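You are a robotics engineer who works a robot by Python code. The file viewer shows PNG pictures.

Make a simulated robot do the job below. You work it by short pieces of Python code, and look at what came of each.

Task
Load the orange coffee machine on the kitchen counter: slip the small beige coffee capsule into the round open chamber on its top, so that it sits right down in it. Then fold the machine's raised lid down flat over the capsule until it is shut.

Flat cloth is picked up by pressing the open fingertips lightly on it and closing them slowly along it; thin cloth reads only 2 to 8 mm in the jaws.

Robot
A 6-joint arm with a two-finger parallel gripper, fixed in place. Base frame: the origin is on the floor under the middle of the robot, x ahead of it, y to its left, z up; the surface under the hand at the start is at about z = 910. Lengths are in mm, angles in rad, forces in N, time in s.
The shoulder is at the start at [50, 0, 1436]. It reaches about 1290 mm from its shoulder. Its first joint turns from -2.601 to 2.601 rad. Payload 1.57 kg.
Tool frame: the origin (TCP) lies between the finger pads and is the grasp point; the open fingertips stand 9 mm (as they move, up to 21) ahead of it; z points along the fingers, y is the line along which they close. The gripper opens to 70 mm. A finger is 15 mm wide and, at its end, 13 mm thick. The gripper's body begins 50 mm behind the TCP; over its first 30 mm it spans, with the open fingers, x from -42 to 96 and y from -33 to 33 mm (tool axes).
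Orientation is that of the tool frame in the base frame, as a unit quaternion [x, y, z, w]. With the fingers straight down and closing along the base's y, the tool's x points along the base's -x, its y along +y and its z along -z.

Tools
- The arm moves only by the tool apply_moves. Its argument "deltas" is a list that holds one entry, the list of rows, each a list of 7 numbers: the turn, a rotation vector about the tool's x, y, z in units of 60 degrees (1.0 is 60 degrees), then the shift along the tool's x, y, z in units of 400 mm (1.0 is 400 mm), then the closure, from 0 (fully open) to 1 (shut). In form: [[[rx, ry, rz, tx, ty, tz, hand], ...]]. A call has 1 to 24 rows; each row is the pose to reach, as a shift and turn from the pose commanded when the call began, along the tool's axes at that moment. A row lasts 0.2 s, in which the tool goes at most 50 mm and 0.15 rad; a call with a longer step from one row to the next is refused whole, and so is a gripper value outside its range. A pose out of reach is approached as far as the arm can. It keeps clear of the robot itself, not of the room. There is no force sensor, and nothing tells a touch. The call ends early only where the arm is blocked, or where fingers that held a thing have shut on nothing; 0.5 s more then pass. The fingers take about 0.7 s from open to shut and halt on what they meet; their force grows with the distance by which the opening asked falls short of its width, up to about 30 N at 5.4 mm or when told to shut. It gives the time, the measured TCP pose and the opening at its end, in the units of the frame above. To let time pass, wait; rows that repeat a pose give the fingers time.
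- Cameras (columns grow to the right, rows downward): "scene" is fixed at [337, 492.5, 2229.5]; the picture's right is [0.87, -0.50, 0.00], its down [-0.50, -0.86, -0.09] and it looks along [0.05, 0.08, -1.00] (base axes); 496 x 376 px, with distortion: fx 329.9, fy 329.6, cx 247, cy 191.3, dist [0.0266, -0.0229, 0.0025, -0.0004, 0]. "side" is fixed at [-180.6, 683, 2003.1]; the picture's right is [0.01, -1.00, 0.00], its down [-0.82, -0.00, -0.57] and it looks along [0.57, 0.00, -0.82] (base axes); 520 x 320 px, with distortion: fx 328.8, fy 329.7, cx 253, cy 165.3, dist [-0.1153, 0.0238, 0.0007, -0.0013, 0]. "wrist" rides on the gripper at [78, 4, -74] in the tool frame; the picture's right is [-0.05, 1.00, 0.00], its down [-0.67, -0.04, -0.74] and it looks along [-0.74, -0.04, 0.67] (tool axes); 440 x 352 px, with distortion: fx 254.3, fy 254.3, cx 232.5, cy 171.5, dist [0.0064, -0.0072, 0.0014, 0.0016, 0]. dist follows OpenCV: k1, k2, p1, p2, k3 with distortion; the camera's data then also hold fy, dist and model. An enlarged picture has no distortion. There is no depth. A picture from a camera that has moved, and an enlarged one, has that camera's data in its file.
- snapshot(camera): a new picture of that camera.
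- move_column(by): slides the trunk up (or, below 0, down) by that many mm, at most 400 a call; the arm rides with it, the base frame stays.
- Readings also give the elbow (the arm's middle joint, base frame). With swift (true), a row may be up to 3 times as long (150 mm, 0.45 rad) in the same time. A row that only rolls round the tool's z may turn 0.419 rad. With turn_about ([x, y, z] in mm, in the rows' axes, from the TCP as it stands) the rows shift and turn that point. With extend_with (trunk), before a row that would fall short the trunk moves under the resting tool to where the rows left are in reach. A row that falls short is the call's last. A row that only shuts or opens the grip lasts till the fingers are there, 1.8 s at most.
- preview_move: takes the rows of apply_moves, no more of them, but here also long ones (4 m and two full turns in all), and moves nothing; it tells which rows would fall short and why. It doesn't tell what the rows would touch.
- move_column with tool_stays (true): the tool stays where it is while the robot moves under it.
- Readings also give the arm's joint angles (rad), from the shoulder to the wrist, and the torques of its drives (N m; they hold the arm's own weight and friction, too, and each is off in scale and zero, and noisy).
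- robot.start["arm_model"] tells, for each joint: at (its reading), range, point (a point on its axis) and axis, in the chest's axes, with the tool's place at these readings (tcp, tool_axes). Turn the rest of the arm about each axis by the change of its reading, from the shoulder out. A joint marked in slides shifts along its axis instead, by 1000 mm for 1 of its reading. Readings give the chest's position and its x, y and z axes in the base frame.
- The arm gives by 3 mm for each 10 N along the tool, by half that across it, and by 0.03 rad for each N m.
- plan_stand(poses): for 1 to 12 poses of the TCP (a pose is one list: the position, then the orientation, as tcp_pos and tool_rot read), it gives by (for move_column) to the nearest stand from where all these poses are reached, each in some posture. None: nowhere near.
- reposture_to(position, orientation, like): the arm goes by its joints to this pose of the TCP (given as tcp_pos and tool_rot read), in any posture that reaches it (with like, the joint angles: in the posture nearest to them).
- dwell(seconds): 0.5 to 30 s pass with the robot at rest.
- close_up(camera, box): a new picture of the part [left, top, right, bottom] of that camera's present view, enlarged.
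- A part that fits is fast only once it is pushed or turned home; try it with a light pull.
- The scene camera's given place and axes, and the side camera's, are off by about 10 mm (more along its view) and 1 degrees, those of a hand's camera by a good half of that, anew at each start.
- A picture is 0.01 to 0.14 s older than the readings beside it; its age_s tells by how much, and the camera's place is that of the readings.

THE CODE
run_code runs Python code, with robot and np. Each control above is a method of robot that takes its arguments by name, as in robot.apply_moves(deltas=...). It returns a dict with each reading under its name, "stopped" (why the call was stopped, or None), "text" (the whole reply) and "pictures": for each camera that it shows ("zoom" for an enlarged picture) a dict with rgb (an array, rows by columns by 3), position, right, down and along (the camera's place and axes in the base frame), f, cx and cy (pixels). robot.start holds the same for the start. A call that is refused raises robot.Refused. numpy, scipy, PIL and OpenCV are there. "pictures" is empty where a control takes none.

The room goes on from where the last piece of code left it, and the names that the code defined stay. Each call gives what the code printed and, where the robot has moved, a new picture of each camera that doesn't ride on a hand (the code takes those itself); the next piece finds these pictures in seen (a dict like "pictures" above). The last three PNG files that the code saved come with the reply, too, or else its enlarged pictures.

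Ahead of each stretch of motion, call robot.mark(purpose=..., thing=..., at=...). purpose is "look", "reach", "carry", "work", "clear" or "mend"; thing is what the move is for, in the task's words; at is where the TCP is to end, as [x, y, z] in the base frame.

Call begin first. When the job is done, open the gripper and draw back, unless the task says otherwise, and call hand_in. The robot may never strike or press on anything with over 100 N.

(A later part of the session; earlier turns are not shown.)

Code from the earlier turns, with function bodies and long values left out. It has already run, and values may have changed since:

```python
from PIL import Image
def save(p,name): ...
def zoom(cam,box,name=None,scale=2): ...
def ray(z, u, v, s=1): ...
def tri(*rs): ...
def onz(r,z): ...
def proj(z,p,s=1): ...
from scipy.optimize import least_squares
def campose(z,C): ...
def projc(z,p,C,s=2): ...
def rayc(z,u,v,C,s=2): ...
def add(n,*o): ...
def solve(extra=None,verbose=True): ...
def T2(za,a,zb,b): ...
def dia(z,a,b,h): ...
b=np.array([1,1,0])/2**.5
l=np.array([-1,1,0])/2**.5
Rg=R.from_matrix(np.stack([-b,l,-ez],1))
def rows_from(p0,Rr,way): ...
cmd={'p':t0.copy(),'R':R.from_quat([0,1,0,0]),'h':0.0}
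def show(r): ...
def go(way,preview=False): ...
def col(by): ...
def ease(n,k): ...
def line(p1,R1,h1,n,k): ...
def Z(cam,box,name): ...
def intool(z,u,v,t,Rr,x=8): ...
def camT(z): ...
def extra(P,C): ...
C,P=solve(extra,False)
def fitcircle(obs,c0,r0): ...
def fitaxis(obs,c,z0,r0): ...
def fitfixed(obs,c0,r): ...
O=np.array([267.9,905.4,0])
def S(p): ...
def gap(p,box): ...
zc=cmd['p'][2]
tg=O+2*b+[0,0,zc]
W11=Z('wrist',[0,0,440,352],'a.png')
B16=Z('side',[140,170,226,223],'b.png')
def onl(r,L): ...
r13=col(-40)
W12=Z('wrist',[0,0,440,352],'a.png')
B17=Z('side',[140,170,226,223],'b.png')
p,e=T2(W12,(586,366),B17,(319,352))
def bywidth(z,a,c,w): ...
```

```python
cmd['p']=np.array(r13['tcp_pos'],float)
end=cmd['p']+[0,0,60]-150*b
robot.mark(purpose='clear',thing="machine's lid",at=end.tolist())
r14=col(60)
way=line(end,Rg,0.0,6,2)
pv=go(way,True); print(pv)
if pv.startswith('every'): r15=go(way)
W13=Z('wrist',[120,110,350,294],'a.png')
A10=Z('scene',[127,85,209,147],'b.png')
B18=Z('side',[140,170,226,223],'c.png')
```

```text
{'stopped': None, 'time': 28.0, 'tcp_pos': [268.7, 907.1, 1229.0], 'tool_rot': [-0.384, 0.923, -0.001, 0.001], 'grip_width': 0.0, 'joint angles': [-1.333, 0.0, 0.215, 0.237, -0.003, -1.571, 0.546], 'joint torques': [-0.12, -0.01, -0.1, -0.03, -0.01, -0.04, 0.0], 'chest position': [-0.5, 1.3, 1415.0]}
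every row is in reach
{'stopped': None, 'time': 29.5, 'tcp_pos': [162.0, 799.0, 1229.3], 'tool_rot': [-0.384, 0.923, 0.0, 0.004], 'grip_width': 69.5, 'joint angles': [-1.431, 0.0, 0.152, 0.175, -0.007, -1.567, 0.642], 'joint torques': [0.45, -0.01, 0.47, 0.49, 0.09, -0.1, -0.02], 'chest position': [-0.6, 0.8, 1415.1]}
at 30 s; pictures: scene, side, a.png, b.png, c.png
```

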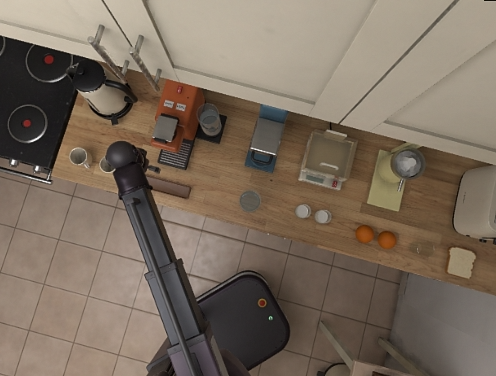

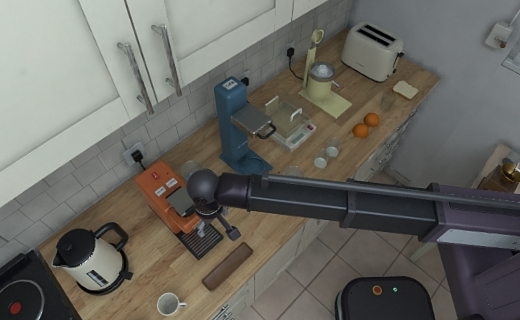

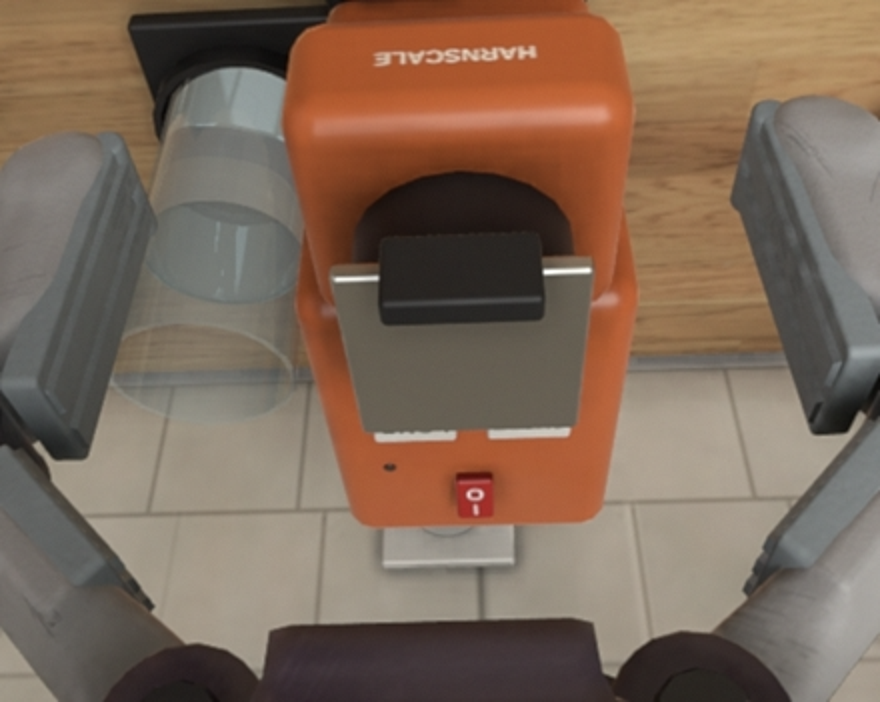

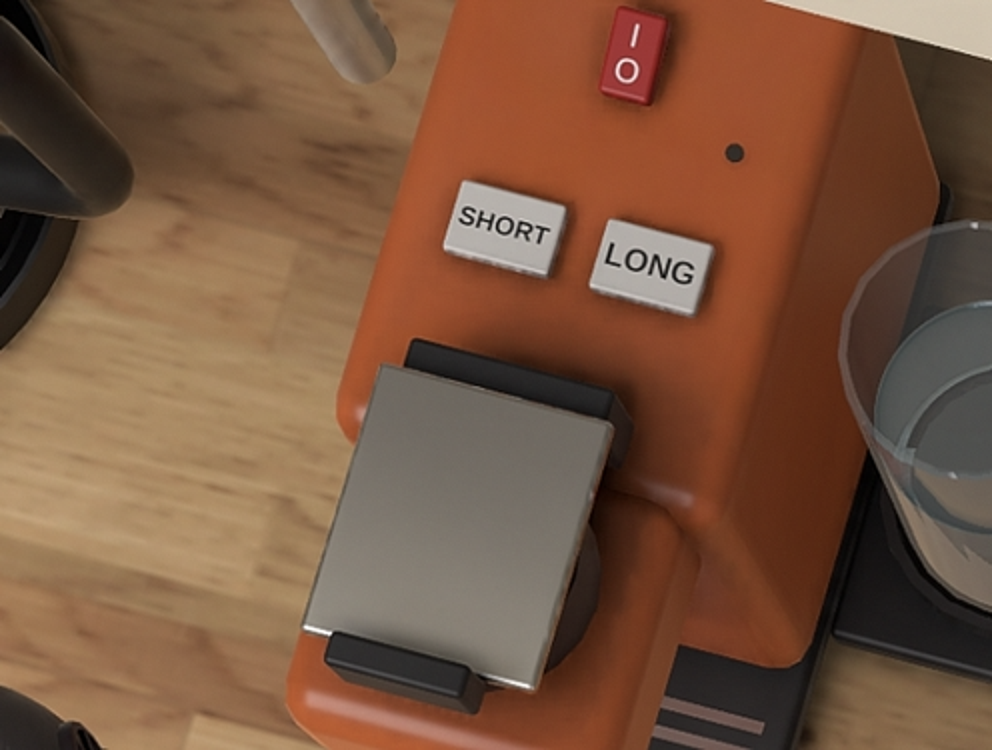

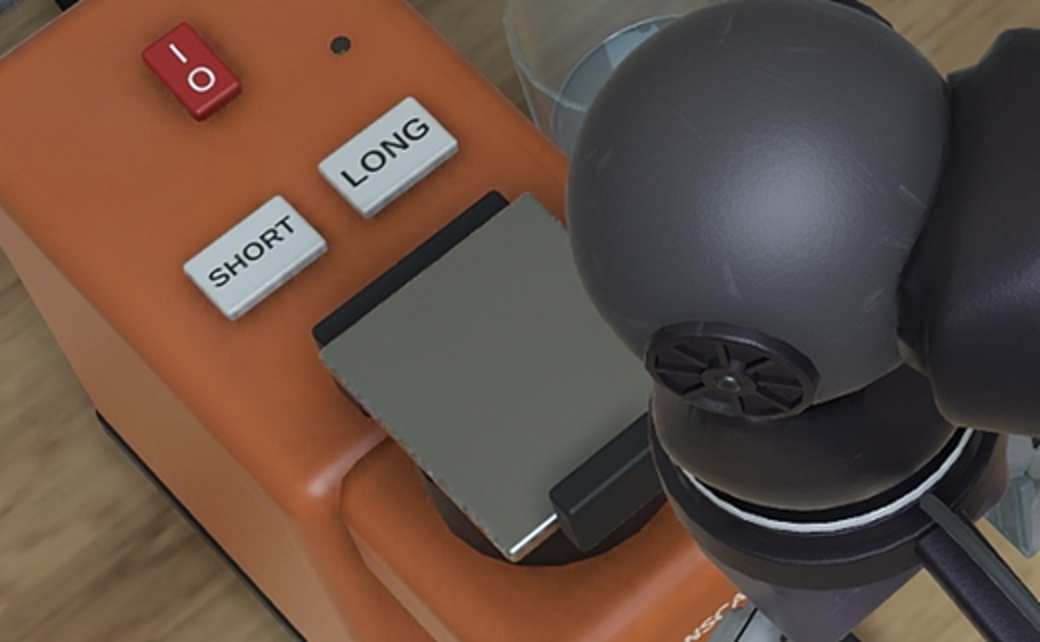

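Request:
hand_in()

```text
Handed in.
```

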